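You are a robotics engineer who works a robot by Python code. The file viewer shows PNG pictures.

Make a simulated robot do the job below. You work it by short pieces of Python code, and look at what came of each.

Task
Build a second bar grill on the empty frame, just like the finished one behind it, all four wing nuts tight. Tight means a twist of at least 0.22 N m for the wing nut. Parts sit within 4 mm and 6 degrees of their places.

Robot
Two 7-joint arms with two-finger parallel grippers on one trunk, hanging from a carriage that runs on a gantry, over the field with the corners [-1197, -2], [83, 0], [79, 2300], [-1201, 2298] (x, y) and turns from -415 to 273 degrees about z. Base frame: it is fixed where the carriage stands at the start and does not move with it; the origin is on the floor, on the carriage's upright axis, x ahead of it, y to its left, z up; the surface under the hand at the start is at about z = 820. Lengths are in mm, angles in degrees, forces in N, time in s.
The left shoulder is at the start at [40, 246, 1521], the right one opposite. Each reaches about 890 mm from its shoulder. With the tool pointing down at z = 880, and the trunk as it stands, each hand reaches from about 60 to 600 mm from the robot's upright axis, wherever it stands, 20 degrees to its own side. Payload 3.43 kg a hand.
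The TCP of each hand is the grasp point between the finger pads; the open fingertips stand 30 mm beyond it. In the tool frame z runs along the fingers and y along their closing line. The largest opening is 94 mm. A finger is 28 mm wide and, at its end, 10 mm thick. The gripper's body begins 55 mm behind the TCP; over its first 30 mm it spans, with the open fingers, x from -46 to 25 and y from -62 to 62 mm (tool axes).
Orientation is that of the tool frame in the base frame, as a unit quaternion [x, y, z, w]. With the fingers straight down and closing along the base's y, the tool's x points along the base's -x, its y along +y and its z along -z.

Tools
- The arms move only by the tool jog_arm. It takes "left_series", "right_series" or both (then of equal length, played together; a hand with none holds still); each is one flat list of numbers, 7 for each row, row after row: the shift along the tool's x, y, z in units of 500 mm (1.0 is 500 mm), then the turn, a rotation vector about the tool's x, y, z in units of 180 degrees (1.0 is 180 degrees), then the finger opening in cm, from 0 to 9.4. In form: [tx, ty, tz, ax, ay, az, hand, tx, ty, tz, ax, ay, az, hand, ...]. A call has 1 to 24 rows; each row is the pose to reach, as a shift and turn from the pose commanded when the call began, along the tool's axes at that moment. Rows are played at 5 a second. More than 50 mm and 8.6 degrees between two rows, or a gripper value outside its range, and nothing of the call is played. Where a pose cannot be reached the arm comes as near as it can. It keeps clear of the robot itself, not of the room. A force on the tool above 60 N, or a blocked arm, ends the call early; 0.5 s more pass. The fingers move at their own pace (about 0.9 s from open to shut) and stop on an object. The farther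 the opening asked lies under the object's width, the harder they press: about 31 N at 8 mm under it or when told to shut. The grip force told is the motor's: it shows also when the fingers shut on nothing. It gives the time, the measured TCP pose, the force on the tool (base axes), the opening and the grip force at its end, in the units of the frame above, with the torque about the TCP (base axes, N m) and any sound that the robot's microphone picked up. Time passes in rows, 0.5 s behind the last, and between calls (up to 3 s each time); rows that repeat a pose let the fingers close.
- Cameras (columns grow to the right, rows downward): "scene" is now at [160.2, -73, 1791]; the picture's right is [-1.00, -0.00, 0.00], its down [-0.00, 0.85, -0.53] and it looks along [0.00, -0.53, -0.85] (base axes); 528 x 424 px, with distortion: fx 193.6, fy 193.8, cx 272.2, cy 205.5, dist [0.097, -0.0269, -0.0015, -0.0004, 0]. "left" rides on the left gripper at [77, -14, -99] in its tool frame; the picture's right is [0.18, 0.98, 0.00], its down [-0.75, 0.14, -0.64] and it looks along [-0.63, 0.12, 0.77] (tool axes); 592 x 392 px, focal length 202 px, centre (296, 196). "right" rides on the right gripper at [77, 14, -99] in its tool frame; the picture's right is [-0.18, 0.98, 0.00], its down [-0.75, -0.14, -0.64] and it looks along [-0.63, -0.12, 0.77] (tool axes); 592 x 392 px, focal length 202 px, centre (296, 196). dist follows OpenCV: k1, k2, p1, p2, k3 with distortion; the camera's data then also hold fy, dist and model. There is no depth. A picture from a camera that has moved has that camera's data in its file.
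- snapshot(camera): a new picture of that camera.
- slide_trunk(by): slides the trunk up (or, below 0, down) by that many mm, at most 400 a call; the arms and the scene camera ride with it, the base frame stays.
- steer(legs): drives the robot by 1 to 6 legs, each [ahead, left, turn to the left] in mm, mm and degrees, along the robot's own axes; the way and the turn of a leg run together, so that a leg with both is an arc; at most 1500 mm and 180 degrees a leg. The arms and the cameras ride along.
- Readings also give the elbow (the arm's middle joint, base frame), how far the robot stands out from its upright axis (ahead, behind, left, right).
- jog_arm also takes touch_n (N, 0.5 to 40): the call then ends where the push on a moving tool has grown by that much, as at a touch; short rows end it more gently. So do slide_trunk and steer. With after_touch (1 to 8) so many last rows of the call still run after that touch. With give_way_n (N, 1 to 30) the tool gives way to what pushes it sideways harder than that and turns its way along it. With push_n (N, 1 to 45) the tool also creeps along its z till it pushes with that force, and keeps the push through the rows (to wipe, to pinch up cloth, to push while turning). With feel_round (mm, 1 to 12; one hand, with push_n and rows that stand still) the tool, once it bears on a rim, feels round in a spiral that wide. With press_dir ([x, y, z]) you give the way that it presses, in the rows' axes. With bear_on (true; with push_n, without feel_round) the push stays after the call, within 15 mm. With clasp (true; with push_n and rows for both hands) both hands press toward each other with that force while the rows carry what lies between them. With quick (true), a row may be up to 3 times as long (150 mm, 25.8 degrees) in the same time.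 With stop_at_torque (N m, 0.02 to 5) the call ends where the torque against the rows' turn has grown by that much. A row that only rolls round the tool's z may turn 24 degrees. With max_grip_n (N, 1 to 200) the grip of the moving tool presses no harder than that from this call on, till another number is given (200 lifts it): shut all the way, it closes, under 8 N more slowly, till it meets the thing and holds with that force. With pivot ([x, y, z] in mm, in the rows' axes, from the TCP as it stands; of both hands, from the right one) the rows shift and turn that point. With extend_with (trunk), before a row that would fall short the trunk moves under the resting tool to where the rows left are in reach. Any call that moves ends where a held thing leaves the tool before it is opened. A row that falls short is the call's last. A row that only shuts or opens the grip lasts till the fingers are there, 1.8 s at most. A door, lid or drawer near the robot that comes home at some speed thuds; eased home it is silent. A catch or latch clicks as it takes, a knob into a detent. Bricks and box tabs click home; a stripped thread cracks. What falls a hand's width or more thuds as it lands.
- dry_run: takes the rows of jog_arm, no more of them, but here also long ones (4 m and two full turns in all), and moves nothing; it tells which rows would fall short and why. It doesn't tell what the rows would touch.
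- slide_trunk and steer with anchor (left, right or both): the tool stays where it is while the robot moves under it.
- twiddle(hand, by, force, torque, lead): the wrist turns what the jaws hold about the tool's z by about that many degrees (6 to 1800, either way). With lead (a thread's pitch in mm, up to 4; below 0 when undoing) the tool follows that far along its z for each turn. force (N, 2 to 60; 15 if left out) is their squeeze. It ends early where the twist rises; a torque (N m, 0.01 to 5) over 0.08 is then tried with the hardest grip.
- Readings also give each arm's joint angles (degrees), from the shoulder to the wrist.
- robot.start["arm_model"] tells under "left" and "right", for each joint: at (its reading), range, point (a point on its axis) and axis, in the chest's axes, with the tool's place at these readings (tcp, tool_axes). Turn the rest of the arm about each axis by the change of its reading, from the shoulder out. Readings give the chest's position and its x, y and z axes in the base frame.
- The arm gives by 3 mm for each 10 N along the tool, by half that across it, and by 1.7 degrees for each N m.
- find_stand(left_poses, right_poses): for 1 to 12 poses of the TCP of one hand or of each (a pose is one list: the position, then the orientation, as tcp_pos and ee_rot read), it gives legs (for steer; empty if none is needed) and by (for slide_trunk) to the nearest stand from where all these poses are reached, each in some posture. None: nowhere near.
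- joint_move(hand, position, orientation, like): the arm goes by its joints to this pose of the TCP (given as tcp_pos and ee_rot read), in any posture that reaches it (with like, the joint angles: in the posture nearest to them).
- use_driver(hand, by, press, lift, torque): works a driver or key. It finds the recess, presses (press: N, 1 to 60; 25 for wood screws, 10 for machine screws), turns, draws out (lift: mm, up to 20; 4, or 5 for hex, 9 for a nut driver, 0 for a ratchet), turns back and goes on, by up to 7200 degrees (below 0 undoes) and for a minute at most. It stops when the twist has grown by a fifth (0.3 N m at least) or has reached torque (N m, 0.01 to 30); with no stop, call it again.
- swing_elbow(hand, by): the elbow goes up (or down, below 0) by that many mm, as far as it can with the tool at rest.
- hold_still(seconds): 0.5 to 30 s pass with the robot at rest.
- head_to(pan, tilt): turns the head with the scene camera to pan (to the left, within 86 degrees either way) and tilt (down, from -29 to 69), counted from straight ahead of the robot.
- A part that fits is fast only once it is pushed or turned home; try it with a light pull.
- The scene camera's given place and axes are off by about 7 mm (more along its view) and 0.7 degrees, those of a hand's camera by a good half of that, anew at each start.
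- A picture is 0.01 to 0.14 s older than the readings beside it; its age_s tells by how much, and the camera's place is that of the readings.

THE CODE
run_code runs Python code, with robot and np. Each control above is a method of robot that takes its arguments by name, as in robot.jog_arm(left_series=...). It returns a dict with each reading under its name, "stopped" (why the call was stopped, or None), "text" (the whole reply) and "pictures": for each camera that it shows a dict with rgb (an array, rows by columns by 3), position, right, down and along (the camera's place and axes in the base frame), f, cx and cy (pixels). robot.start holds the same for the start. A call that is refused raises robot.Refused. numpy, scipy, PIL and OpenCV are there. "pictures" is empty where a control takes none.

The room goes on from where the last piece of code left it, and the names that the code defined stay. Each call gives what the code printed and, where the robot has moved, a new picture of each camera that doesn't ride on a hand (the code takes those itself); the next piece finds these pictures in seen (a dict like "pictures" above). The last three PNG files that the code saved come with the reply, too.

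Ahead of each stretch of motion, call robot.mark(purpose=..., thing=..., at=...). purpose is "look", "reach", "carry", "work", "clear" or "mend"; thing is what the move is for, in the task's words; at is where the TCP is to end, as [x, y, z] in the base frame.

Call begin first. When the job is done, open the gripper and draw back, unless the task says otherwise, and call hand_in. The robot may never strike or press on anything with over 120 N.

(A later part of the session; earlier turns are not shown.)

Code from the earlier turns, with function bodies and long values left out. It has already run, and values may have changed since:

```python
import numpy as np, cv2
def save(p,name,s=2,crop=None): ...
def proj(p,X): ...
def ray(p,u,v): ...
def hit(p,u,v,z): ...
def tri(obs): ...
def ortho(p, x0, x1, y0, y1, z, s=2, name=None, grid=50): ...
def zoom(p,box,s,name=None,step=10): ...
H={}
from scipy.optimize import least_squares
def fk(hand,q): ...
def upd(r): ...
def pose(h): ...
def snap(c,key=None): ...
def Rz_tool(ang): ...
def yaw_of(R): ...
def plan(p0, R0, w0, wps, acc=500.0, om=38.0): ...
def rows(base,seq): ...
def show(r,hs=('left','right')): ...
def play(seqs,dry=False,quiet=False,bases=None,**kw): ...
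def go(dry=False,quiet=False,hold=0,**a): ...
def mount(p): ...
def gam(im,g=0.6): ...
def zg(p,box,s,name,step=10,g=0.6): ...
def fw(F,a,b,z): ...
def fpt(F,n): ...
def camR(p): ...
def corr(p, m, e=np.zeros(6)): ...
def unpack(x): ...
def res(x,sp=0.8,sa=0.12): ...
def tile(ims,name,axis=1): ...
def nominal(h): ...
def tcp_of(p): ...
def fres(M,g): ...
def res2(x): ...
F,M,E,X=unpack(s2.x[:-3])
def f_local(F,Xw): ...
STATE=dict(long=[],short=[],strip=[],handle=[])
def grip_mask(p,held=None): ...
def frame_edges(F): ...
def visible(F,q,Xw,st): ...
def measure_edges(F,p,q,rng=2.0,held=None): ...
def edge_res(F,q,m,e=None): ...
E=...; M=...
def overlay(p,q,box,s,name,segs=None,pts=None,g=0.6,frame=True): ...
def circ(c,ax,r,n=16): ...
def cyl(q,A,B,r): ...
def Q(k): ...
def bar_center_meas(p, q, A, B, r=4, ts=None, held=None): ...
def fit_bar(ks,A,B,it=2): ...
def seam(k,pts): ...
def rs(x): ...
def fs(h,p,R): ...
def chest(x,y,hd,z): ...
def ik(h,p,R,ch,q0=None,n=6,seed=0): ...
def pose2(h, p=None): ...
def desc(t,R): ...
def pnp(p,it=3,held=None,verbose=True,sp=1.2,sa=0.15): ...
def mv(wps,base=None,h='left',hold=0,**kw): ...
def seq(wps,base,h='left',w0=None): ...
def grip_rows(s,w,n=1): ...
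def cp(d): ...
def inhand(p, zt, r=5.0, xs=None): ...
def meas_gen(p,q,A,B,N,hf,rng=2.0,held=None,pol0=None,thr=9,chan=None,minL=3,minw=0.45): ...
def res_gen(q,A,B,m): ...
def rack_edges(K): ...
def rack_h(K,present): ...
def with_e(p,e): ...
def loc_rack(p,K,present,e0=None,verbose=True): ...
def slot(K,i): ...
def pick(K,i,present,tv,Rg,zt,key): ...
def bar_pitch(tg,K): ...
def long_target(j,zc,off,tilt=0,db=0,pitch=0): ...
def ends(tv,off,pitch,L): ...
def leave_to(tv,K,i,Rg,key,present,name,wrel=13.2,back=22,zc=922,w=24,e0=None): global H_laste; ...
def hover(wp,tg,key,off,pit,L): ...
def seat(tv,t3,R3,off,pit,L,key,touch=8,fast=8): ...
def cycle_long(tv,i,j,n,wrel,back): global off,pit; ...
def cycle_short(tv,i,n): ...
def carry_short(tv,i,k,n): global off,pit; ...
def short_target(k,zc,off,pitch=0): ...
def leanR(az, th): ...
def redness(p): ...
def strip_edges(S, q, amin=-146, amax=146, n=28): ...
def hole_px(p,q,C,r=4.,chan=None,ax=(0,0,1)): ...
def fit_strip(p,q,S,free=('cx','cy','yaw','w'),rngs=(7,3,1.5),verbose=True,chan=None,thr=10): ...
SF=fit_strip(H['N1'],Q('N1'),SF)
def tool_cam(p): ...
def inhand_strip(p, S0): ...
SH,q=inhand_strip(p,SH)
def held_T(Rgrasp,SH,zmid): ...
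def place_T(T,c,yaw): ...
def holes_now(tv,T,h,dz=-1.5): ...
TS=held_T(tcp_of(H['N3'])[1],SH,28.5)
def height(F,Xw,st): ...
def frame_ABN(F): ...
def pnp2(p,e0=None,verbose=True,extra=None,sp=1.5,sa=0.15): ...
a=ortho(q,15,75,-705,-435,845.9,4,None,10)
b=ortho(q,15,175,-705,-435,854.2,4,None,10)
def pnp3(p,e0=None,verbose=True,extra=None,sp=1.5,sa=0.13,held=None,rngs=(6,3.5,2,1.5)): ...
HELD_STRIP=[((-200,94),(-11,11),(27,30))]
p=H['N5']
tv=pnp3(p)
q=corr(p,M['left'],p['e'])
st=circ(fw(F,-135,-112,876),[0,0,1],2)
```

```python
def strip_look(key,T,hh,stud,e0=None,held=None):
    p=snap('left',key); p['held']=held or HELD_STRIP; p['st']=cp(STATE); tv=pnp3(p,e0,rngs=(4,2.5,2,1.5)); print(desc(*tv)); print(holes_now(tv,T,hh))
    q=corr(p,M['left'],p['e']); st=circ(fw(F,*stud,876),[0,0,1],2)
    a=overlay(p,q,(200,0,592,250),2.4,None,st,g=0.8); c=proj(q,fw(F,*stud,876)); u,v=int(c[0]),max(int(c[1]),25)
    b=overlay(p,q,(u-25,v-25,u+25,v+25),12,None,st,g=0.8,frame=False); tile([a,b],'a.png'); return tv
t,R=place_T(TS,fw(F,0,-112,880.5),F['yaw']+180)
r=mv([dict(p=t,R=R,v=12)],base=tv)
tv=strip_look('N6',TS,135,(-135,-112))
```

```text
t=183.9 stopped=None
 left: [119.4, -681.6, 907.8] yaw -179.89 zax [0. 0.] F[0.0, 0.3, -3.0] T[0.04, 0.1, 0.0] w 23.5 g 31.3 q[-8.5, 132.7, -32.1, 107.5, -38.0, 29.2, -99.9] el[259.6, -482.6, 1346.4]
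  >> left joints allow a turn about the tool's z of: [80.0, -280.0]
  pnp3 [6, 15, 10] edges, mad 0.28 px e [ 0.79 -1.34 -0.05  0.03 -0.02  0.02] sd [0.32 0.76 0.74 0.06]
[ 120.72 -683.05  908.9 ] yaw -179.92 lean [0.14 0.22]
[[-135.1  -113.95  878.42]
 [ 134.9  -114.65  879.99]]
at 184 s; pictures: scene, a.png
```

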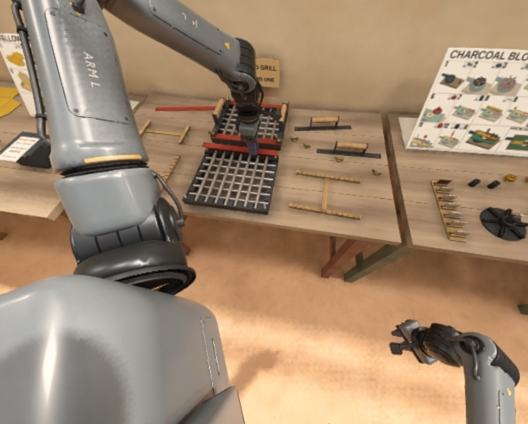

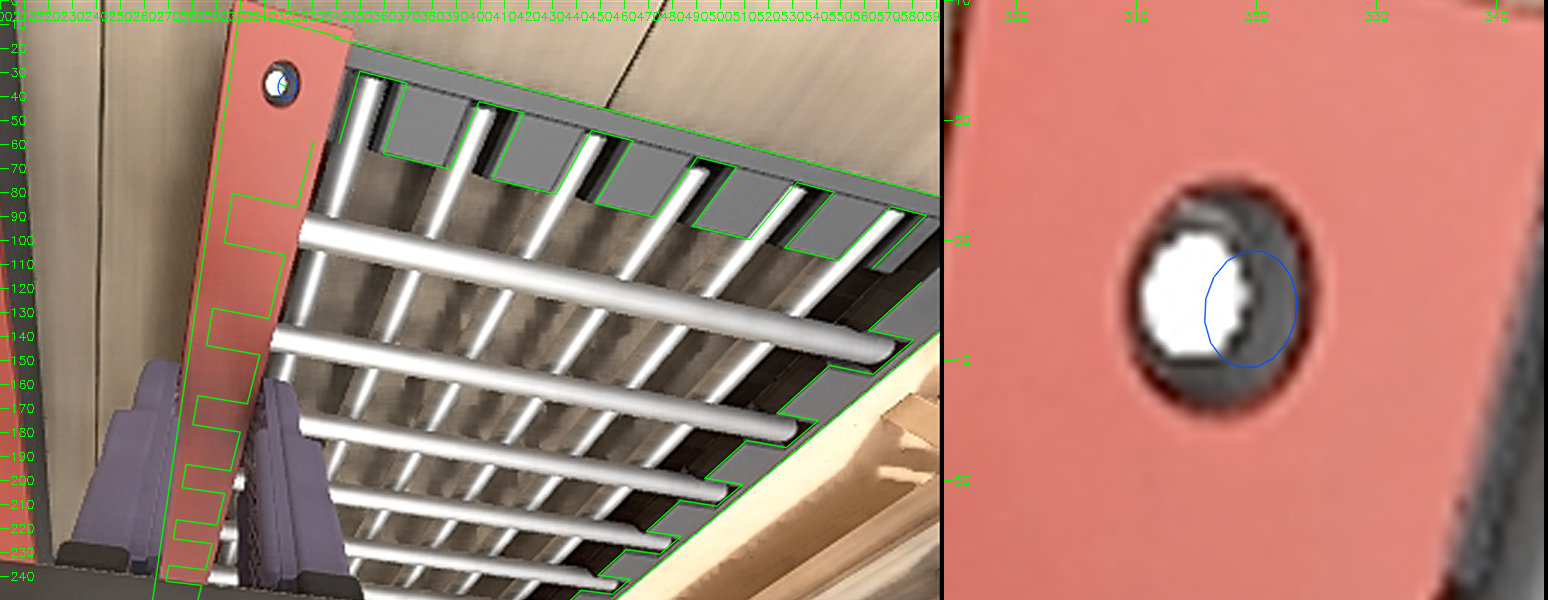

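```python
def stud_px(p,uv0,rad=9):
    im=p['rgb'].astype(float); g=im.min(2); V,U=np.mgrid[:g.shape[0],:g.shape[1]]; m=(np.hypot(U-uv0[0],V-uv0[1])<rad)
    mx=g[m].max(); w=np.clip((g-0.72*mx)/(0.2*mx),0,1)*m
    return np.array([(U*w).sum(),(V*w).sum()])/w.sum(),w.sum()
p=H['N6']; uv,ar=stud_px(p,(316,35)); print(uv,ar)
tv=pnp3(p,extra=[(fw(F,-135,-112,876),uv)],rngs=(4,2.5,2,1.5)); print(desc(*tv)); print(holes_now(tv,TS,135))
q=corr(p,M['left'],p['e']); overlay(p,q,(260,0,592,250),4,'a.png',circ(fw(F,-135,-112,876),[0,0,1],2),g=0.8);
SH2,qq=inhand_strip(p,SH)
```

```text
[314.76  34.64] 62.498039215686276
  pnp3 [6, 16, 10] edges, mad 0.34 px e [ 0.83  1.21 -1.43 -0.01 -0.    0.05] sd [0.23 0.28 0.5  0.05]
[ 120.72 -680.52  907.49] yaw -179.88 lean [0.13 0.18]
[[-135.09 -111.5   877.03]
 [ 134.9  -112.02  878.52]]
  strip 16 edges mad 0.33 {'cx': -52.02, 'cy': -0.26, 'yaw': 0.04, 'w': 25.4} holes {1: np.float64(6.5)} sd [0.08 0.23 0.12 0.16]
at 184 s; pictures: a.png
```

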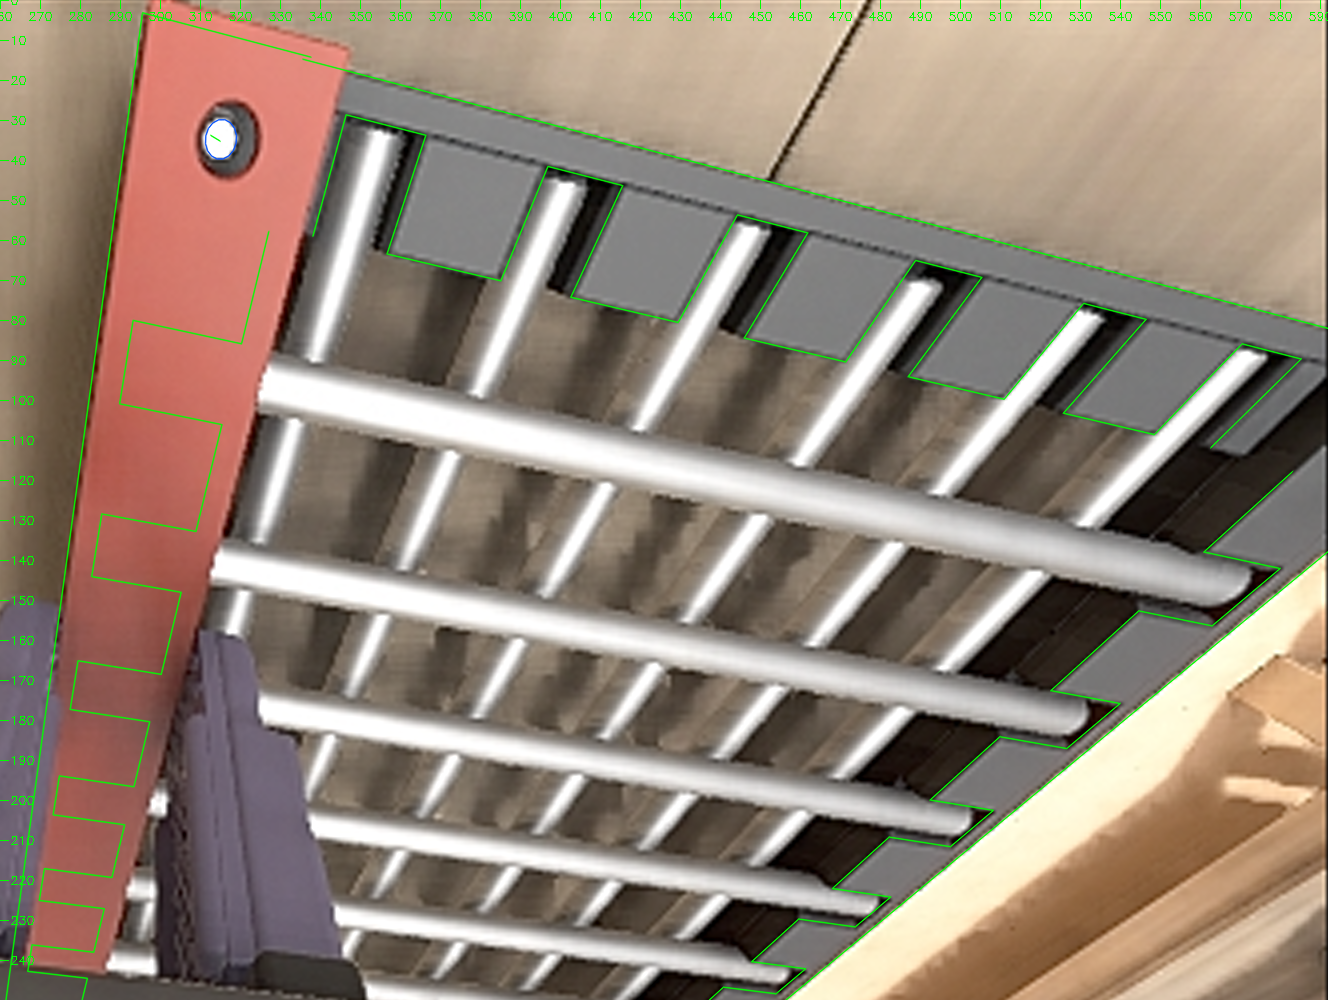

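```python
t=tv[0]+[0,-0.2,-7.5]
r=mv([dict(p=t,v=12)],base=tv,touch_n=4); CMD=[t,tv[1]]
p=snap('left','N7'); SH2,qq=inhand_strip(p,SH); zg(p,(280,0,360,70),8,'a.png',g=0.8); sc=snap('scene'); zoom(sc,(190,120,300,180),10,'b.png');
```

```text
t=185.1 stopped=None
 left: [120.7, -681.4, 900.6] yaw -179.89 zax [0. 0.] F[-0.2, -0.6, -1.8] T[0.0, 0.13, 0.09] w 23.5 g 30.6 q[-9.2, 132.0, -32.0, 107.6, -37.7, 28.2, -99.7] el[262.6, -481.4, 1341.7]
  >> left joints allow a turn about the tool's z of: [80.0, -280.0]
  strip 16 edges mad 0.24 {'cx': -52.03, 'cy': -0.2, 'yaw': 0.08, 'w': 25.46} holes {1: np.float64(6.4)} sd [0.08 0.33 0.16 0.15]
at 185 s; pictures: scene, a.png, b.png
```

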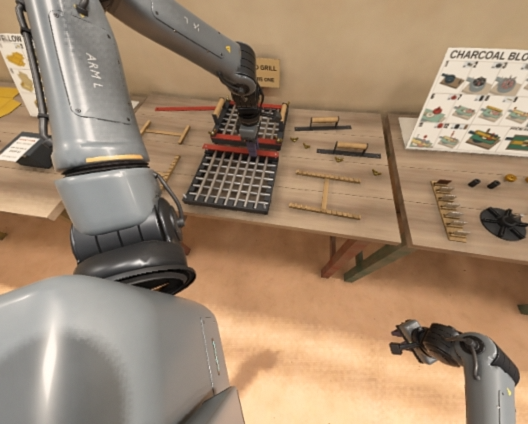

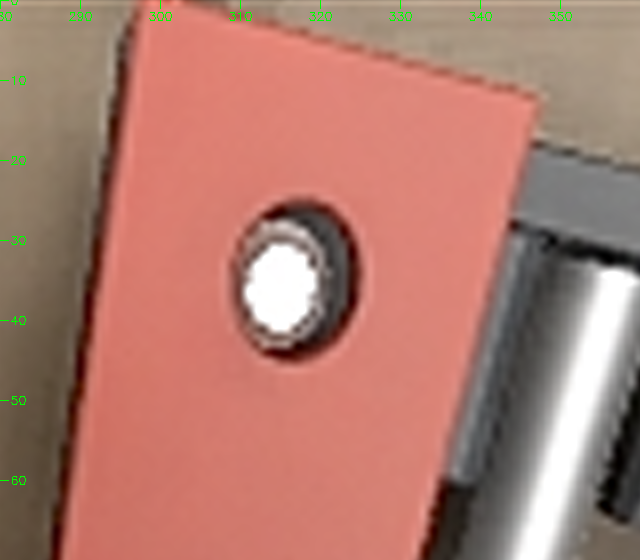

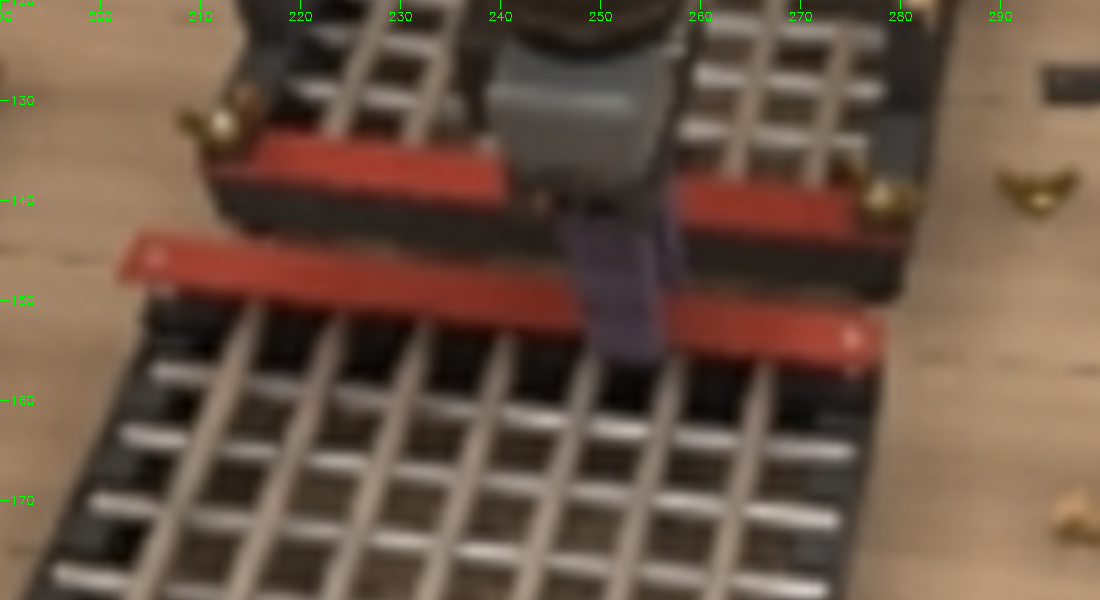

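```python
t=np.array([CMD[0][0]+0.2,CMD[0][1]-0.4,882.5])
r=mv([dict(p=t+[0,0,7],v=24),dict(p=t,v=10)],base=tuple(CMD),touch_n=5)
p=snap('left','N8'); p['held']=HELD_STRIP; p['st']=cp(STATE); print(desc(*tcp_of(p)))
sc=snap('scene'); zoom(sc,(190,120,300,180),10,'b.png'); save(p,'a.png')
```

```text
t=186.6 stopped=None
 left: [121.1, -683.4, 884.9] yaw -179.89 zax [-0.  0.] F[0.1, 0.9, 2.3] T[0.01, 0.21, -0.01] w 23.5 g 31.1 q[-10.9, 130.2, -31.7, 106.7, -37.0, 26.7, -99.9] el[262.2, -491.3, 1333.3]
  >> left joints allow a turn about the tool's z of: [80.0, -280.0]
[ 120.44 -683.55  884.99] yaw 179.98 lean [-0.04  0.16]
at 187 s; pictures: scene, b.png, a.png
```

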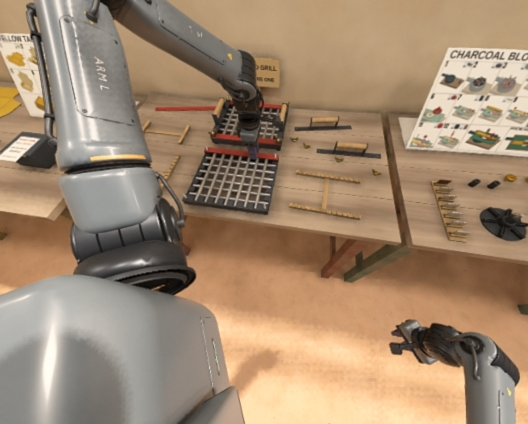

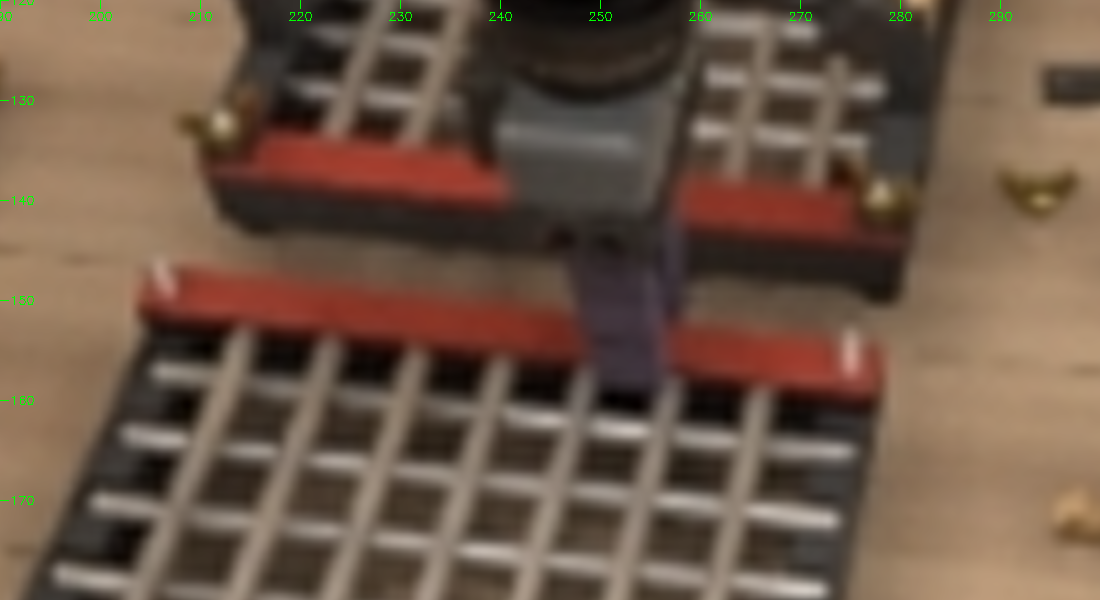

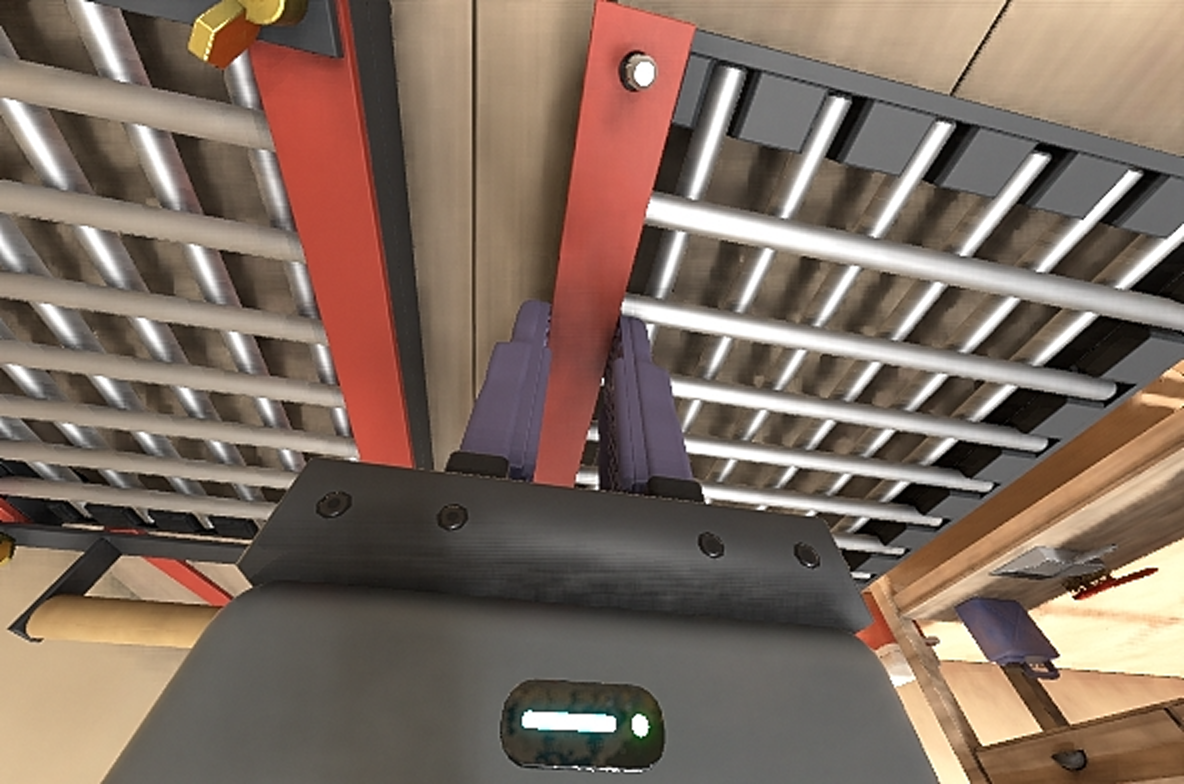

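```python
STATE['strip'].append(-1)
tv=pose2('left',H['N8'])
def drag_pose(c,yaw,back,z,th=50):
    R=leanR(yaw-90,th); n=np.array([np.sin(np.radians(yaw)),-np.cos(np.radians(yaw)),0])
    tip=np.array([c[0],c[1],z])+n*back; return tip-R.apply([-14,0,30]),R
c0=(SF['cx'],SF['cy']); ph,Rd=drag_pose(c0,SF['yaw'],22,845)
pe,Re_=drag_pose((484,-864),-4,15.6,820); pg=np.array([428,-860,850.])
up=tv[0]+[0,0,12]
wpA=[dict(p=up,w=34,v=80,b=8),dict(p=[up[0],up[1],945],v=150,b=30),dict(p=[400,-720,965],R=leanR(-115,20),w=80,v=200,b=70),dict(p=ph+[0,25,45],R=Rd,v=170,b=25),dict(p=ph,v=80)]
mv(wpA+[dict(p=ph-[0,0,25]),dict(p=pe,R=Re_),dict(p=pe+[0,0,30]),dict(p=pg+[0,0,50],R=Rz_tool(176)),dict(p=pg)],base=tv,dry=True); print(ph,pe)
```

```text
every row is in reach
[ 509.86 -964.83  875.01] [ 483.89 -865.61  850.01]
at 187 s; pictures: scene
```

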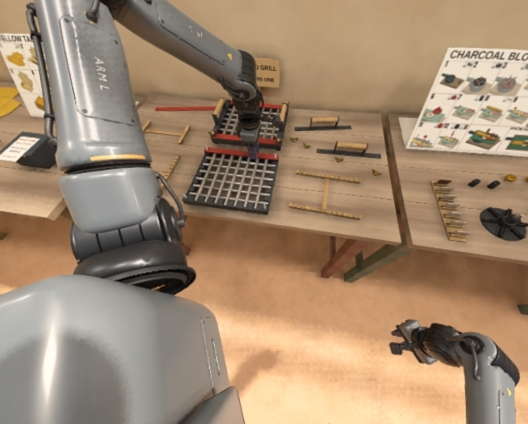

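```python
robot.mark(purpose="reach", thing="far red strip", at=list(map(float,ph-[0,0,25])))
s=[(tv[0],tv[1],34)]+seq(wpA,tv,w0=34)
r=play({'left':s},bases={'left':tv})
p=snap('left','D1'); E['D1']=np.zeros(6); print(desc(*tcp_of(p)),ph)
S1=fit_strip(p,Q('D1'),SF,free=('cy','yaw','w'),rngs=(10,4,1.5))
save(p,'a.png'); sc=snap('scene'); zoom(sc,(120,60,240,160),9,'b.png');
```

```text
t=192.3 stopped=None
 left: [510.5, -962.2, 873.6] yaw -77.95 zax [ 0.16 -0.75] F[-0.2, 0.5, 0.1] T[0.0, 0.04, 0.0] w 80.6 g 0.0 q[56.5, 98.1, -109.1, 38.4, -8.7, 11.7, -44.4] el[370.9, -505.8, 1138.1]
  >> left joints allow a turn about the tool's z of: [190.0, -320.0]
[ 509.66 -963.41  873.33] yaw -77.83 lean [  9.18 -42.95] [ 509.86 -964.83  875.01]
  strip 25 edges mad 0.06 {'cy': -956.96, 'yaw': 11.98, 'w': 24.53} holes {-1: np.float64(4.5), 1: np.float64(5.5)} sd [0.06 0.04 0.11]
at 192 s; pictures: scene, a.png, b.png
```

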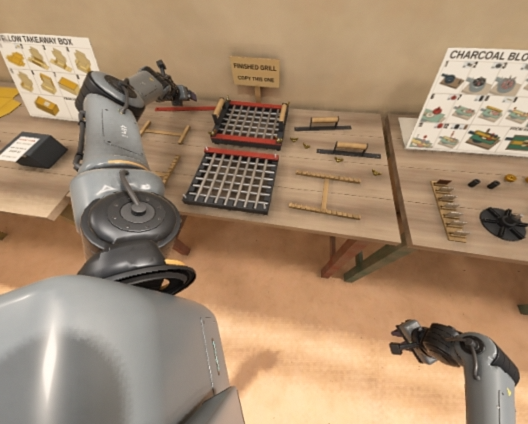

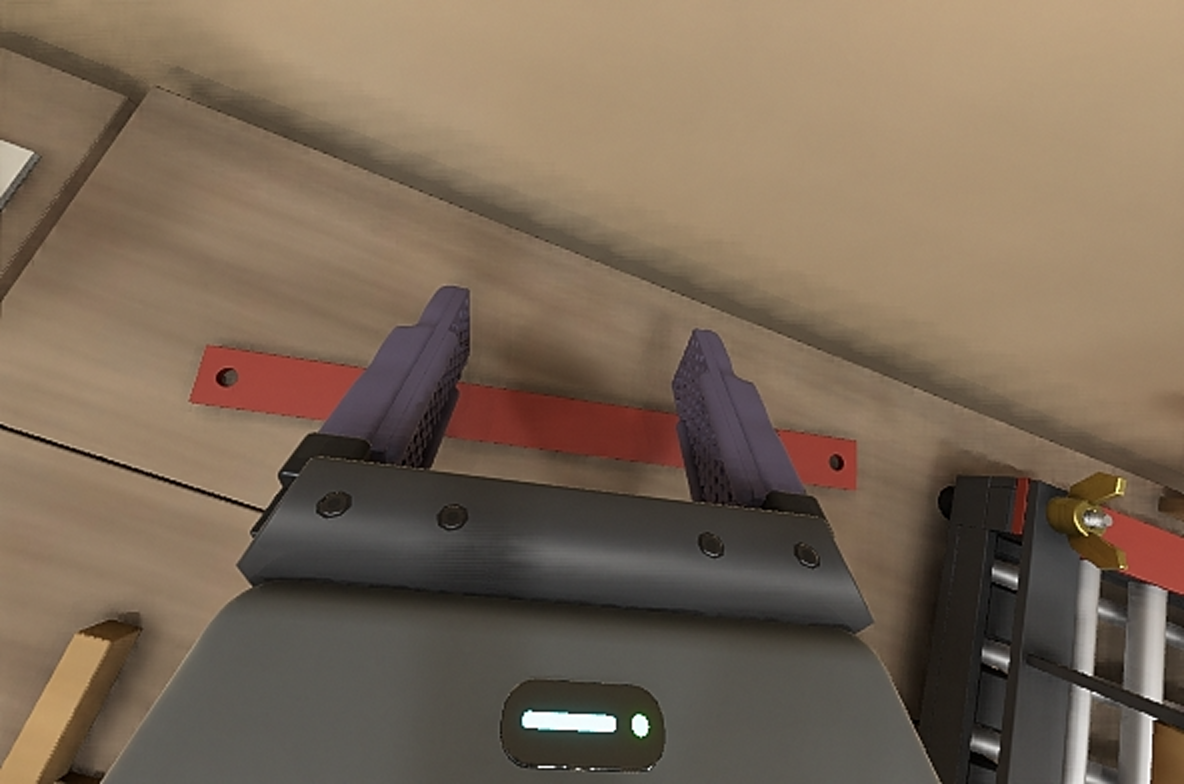

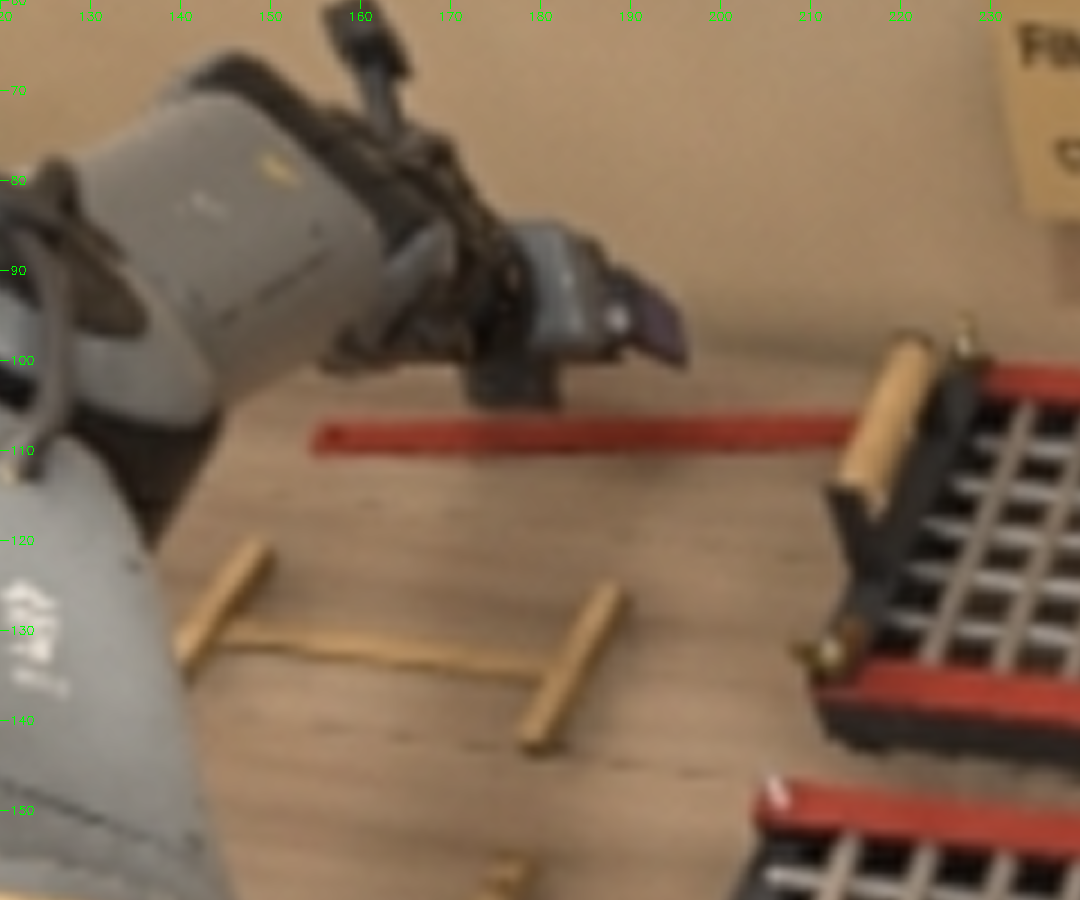

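```python
tv=tcp_of(H['D1'])
# align the scene camera on known points
kn=[(fw(SF,135,0,823.2),(157.2,108.3)),(fw(F,135,-112,876),(205.7,146.8)),(np.array([449,-724,832.2]),(179.6,142.6)),(np.array([449,-833,832.2]),(188,125.3)),(tv[0]+tv[1].apply([0,45,30]),(195.5,98))]
for X_,uv in kn: print(proj(sc,X_)-uv)
off2=np.mean([np.array(uv)-proj(sc,X_) for X_,uv in kn],0); sq=dict(sc); sq['cx']+=off2[0]; sq['cy']+=off2[1]
def boxsegs(tv,bx):
    c=[tv[0]+tv[1].apply([x,y,z]) for x in bx[0] for y in bx[1] for z in bx[2]]
    return [(c[i],c[j]) for i in range(8) for j in range(i+1,8) if bin(i^j).count('1')==1]
overlay(sq,sq,(150,70,210,120),18,'a.png',boxsegs(tv,((-65,-20),(-20,20),(-115,-70))),frame=False,g=0.7);
for x,z in[(-46,-55),(-65,-70),(-65,-115),(-75,-70)]: print(x,z,(tv[1].apply([x,0,z])-tv[1].apply([-14,0,30])))
```

```text
[-1.49 -5.83]
[-1.73 -5.13]
[-2.28 -4.91]
[-0.59 -4.92]
[-1.42 -5.55]
-46 -55 [-17.95  83.8   30.06]
-65 -70 [-22.92 106.98  25.13]
-65 -115 [-30.13 140.71  54.03]
-75 -70 [-24.28 113.25  17.47]
at 192 s; pictures: a.png
```

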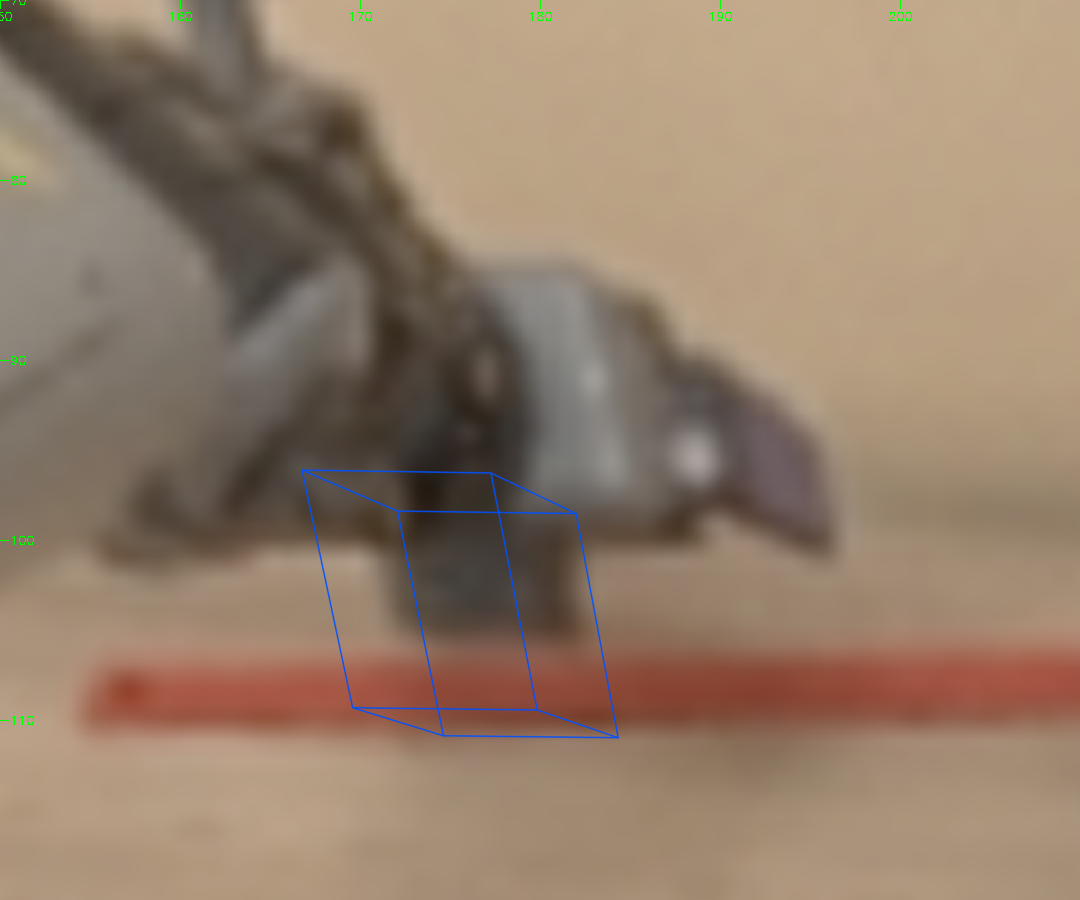

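```python
pd,Rd=drag_pose(c0,11.9,22,816)
s=seq([dict(p=pd+[0,0,8],R=Rd,v=25),dict(p=pd,v=8)],tv)
r=play({'left':s},bases={'left':tv},touch_n=3)
p=snap('left','D2'); E['D2']=np.zeros(6); tv=pose2('left',p); print(desc(*tv),[tv[0]+tv[1].apply([-14,y,30]) for y in(-45,45)])
S1=fit_strip(p,Q('D2'),SF,free=('cx','cy','yaw','w','z'),rngs=(6,3,1.5)); save(p,'a.png')
```

```text
t=194.8 stopped=stopped in row 10 (left hand): the force on the tool changed by as much as was asked; the commanded pose now lies on the row's line, as far along as the tool got
 left: [510.3, -963.7, 849.1] yaw -78.53 zax [ 0.15 -0.75] F[0.3, 0.2, 1.6] T[0.02, 0.03, -0.02] w 80.5 g 0.1 q[55.8, 93.8, -120.2, 34.1, -0.6, 13.2, -33.8] el[358.3, -514.5, 1120.6]
  >> left joints allow a turn about the tool's z of: [140.0, -320.0] | stopped in row 10 (left hand): the force on the tool changed by as much as was asked; the commanded pose now lies on the row's line, as far along as the tool got
[ 510.47 -963.93  849.42] yaw -78.47 lean [  8.74 -43.08] [array([ 557.35, -968.72,  819.41]), array([ 469.15, -986.65,  819.46])]
  strip 32 edges mad 0.09 {'cx': 509.94, 'cy': -956.47, 'yaw': 11.85, 'w': 24.3, 'z': 824.55} holes {-1: np.float64(4.7), 1: np.float64(5.2)} sd [0.1  0.05 0.03 0.1  0.12]
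at 195 s; pictures: scene, a.png
```

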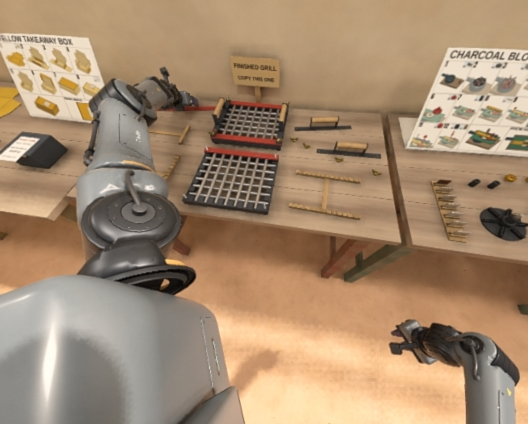

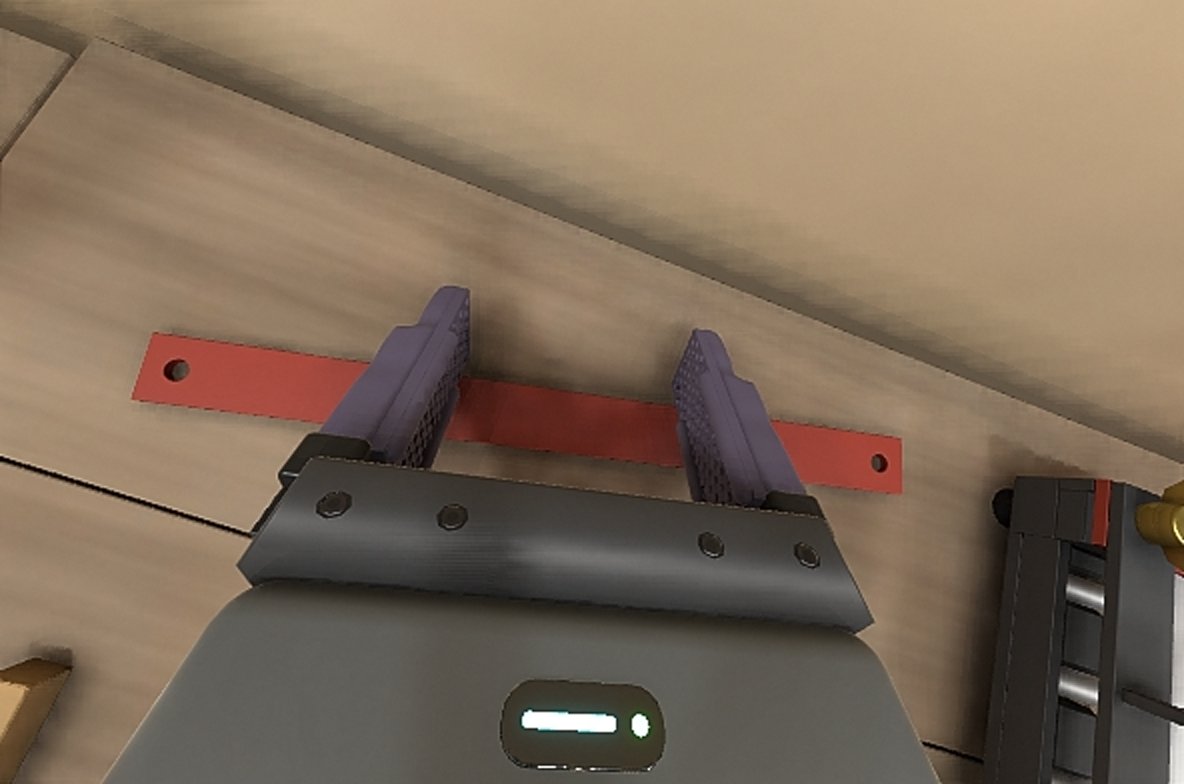

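```python
zt=(tv[0]+tv[1].apply([-14,0,30]))[2]
p1,R1=drag_pose((496,-912),7.5,15.6,zt); p2,R2=drag_pose((484,-864),-4,15.6,zt)
robot.mark(purpose="work", thing="far red strip, drawn into reach", at=list(map(float,p2)))
s=seq([dict(p=p1,R=R1,v=32,b=20),dict(p=p2,R=R2,v=30)],tv); print(len(s))
r=play({'left':s},bases={'left':tv},push_n=2,press_dir=[float(x) for x in tv[1].inv().apply([0,0,-1])])
p=snap('left','D3'); E['D3']=np.zeros(6); tv=pose2('left',p); print(desc(*tv),[tv[0]+tv[1].apply([-14,y,30]) for y in(-45,45)])
save(p,'a.png'); ortho(Q('D3'),300,680,-1000,-800,823.2,3,'b.png',20);
```

```text
17
t=198.6 stopped=None
 left: [484.9, -867.2, 851.9] yaw -94.17 zax [-0.05 -0.76] F[-0.2, -1.7, 1.7] T[-0.04, 0.01, 0.01] w 80.6 g 0.5 q[51.5, 115.1, -113.9, 69.8, 10.0, 5.7, -52.1] el[425.6, -445.1, 1200.6]
  >> left joints allow a turn about the tool's z of: [160.0, -330.0]
[ 484.34 -867.19  852.24] yaw -94.11 lean [ -2.68 -43.73] [array([ 528.49, -884.04,  822.44]), array([ 438.68, -878.14,  821.97])]
at 199 s; pictures: scene, a.png, b.png
```

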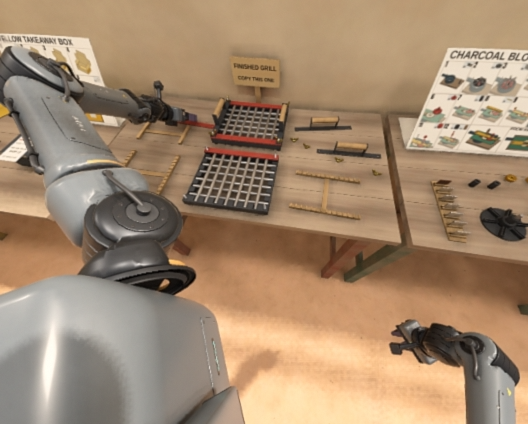

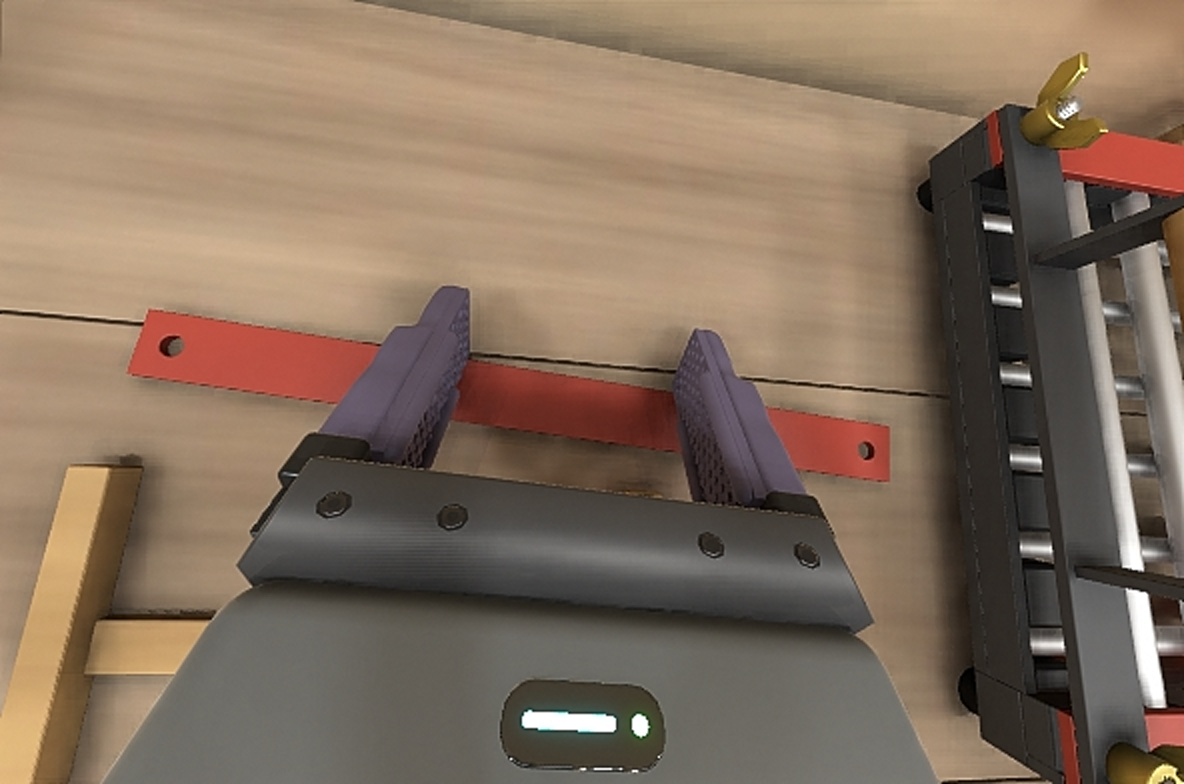

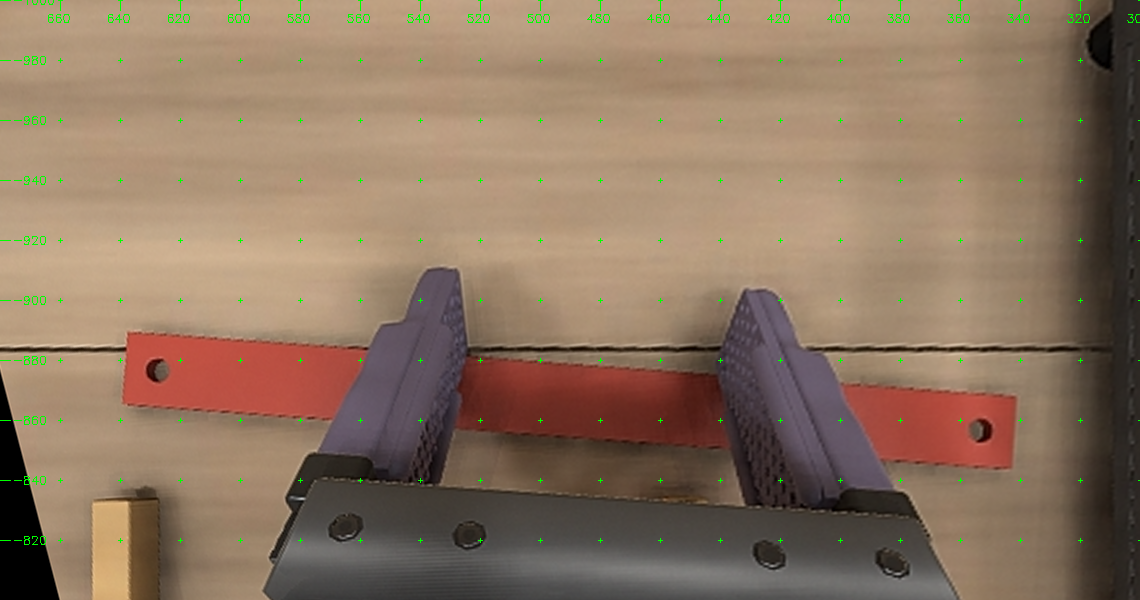

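```python
SF2=fit_strip(H['D3'],Q('D3'),dict(SF,cx=490,cy=-866.5,yaw=-4.2,z=825),free=('cx','cy','yaw','z'),rngs=(4,2,1.5))
g=fw(SF2,-60,0,850.2); RN=Rz_tool(180+SF2['yaw']); print(g)
robot.mark(purpose="reach", thing="far red strip", at=list(map(float,g)))
wp=[dict(p=tv[0]+[0,-3,22],v=80,b=12),dict(p=g+[0,8,62],R=RN,w=32,v=150,b=18),dict(p=g+[0,0,30],v=80)]
mv(wp+[dict(p=g-[0,0,3])],base=tv,dry=True)
```

```text
strip 31 edges mad 0.18 {'cx': 490.45, 'cy': -866.33, 'yaw': -4.18, 'z': 826.04} holes {-1: np.float64(5.2), 1: np.float64(5.3)} sd [0.11 0.06 0.03 0.12]
[ 430.61 -861.96  850.2 ]
every row is in reach
at 199 s; pictures: scene
```

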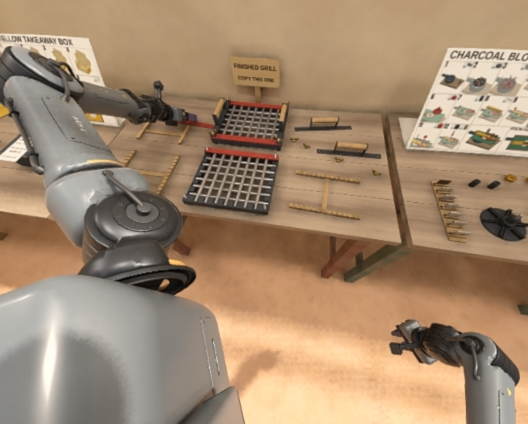

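```python
r=mv(wp,base=tv)
p=snap('left','N9'); E['N9']=np.zeros(6); tv=tcp_of(p); print(desc(*tv))
SF3=fit_strip(p,Q('N9'),dict(SF2,z=823.2),rngs=(7,3,1.5))
save(p,'a.png'); ortho(Q('N9'),330,560,-920,-790,832.2,5,'b.png',10);
```

```text
t=202.7 stopped=None
 left: [430.0, -859.3, 879.0] yaw 175.41 zax [-0.   -0.01] F[-0.1, -0.6, 0.2] T[0.01, -0.01, 0.02] w 31.6 g 0.1 q[-37.7, 106.1, -56.6, 35.4, 13.8, 66.5, -105.2] el[300.1, -539.5, 1178.1]
  >> left joints allow a turn about the tool's z of: [90.0, -320.0]
[ 429.24 -861.44  878.01] yaw 175.47 lean [-0.03 -0.29]
  strip 31 edges mad 0.07 {'cx': 489.62, 'cy': -867.53, 'yaw': -4.14, 'w': 24.4} holes {-1: np.float64(7.0)} sd [0.11 0.1  0.05 0.1 ]
at 203 s; pictures: scene, a.png, b.png
```

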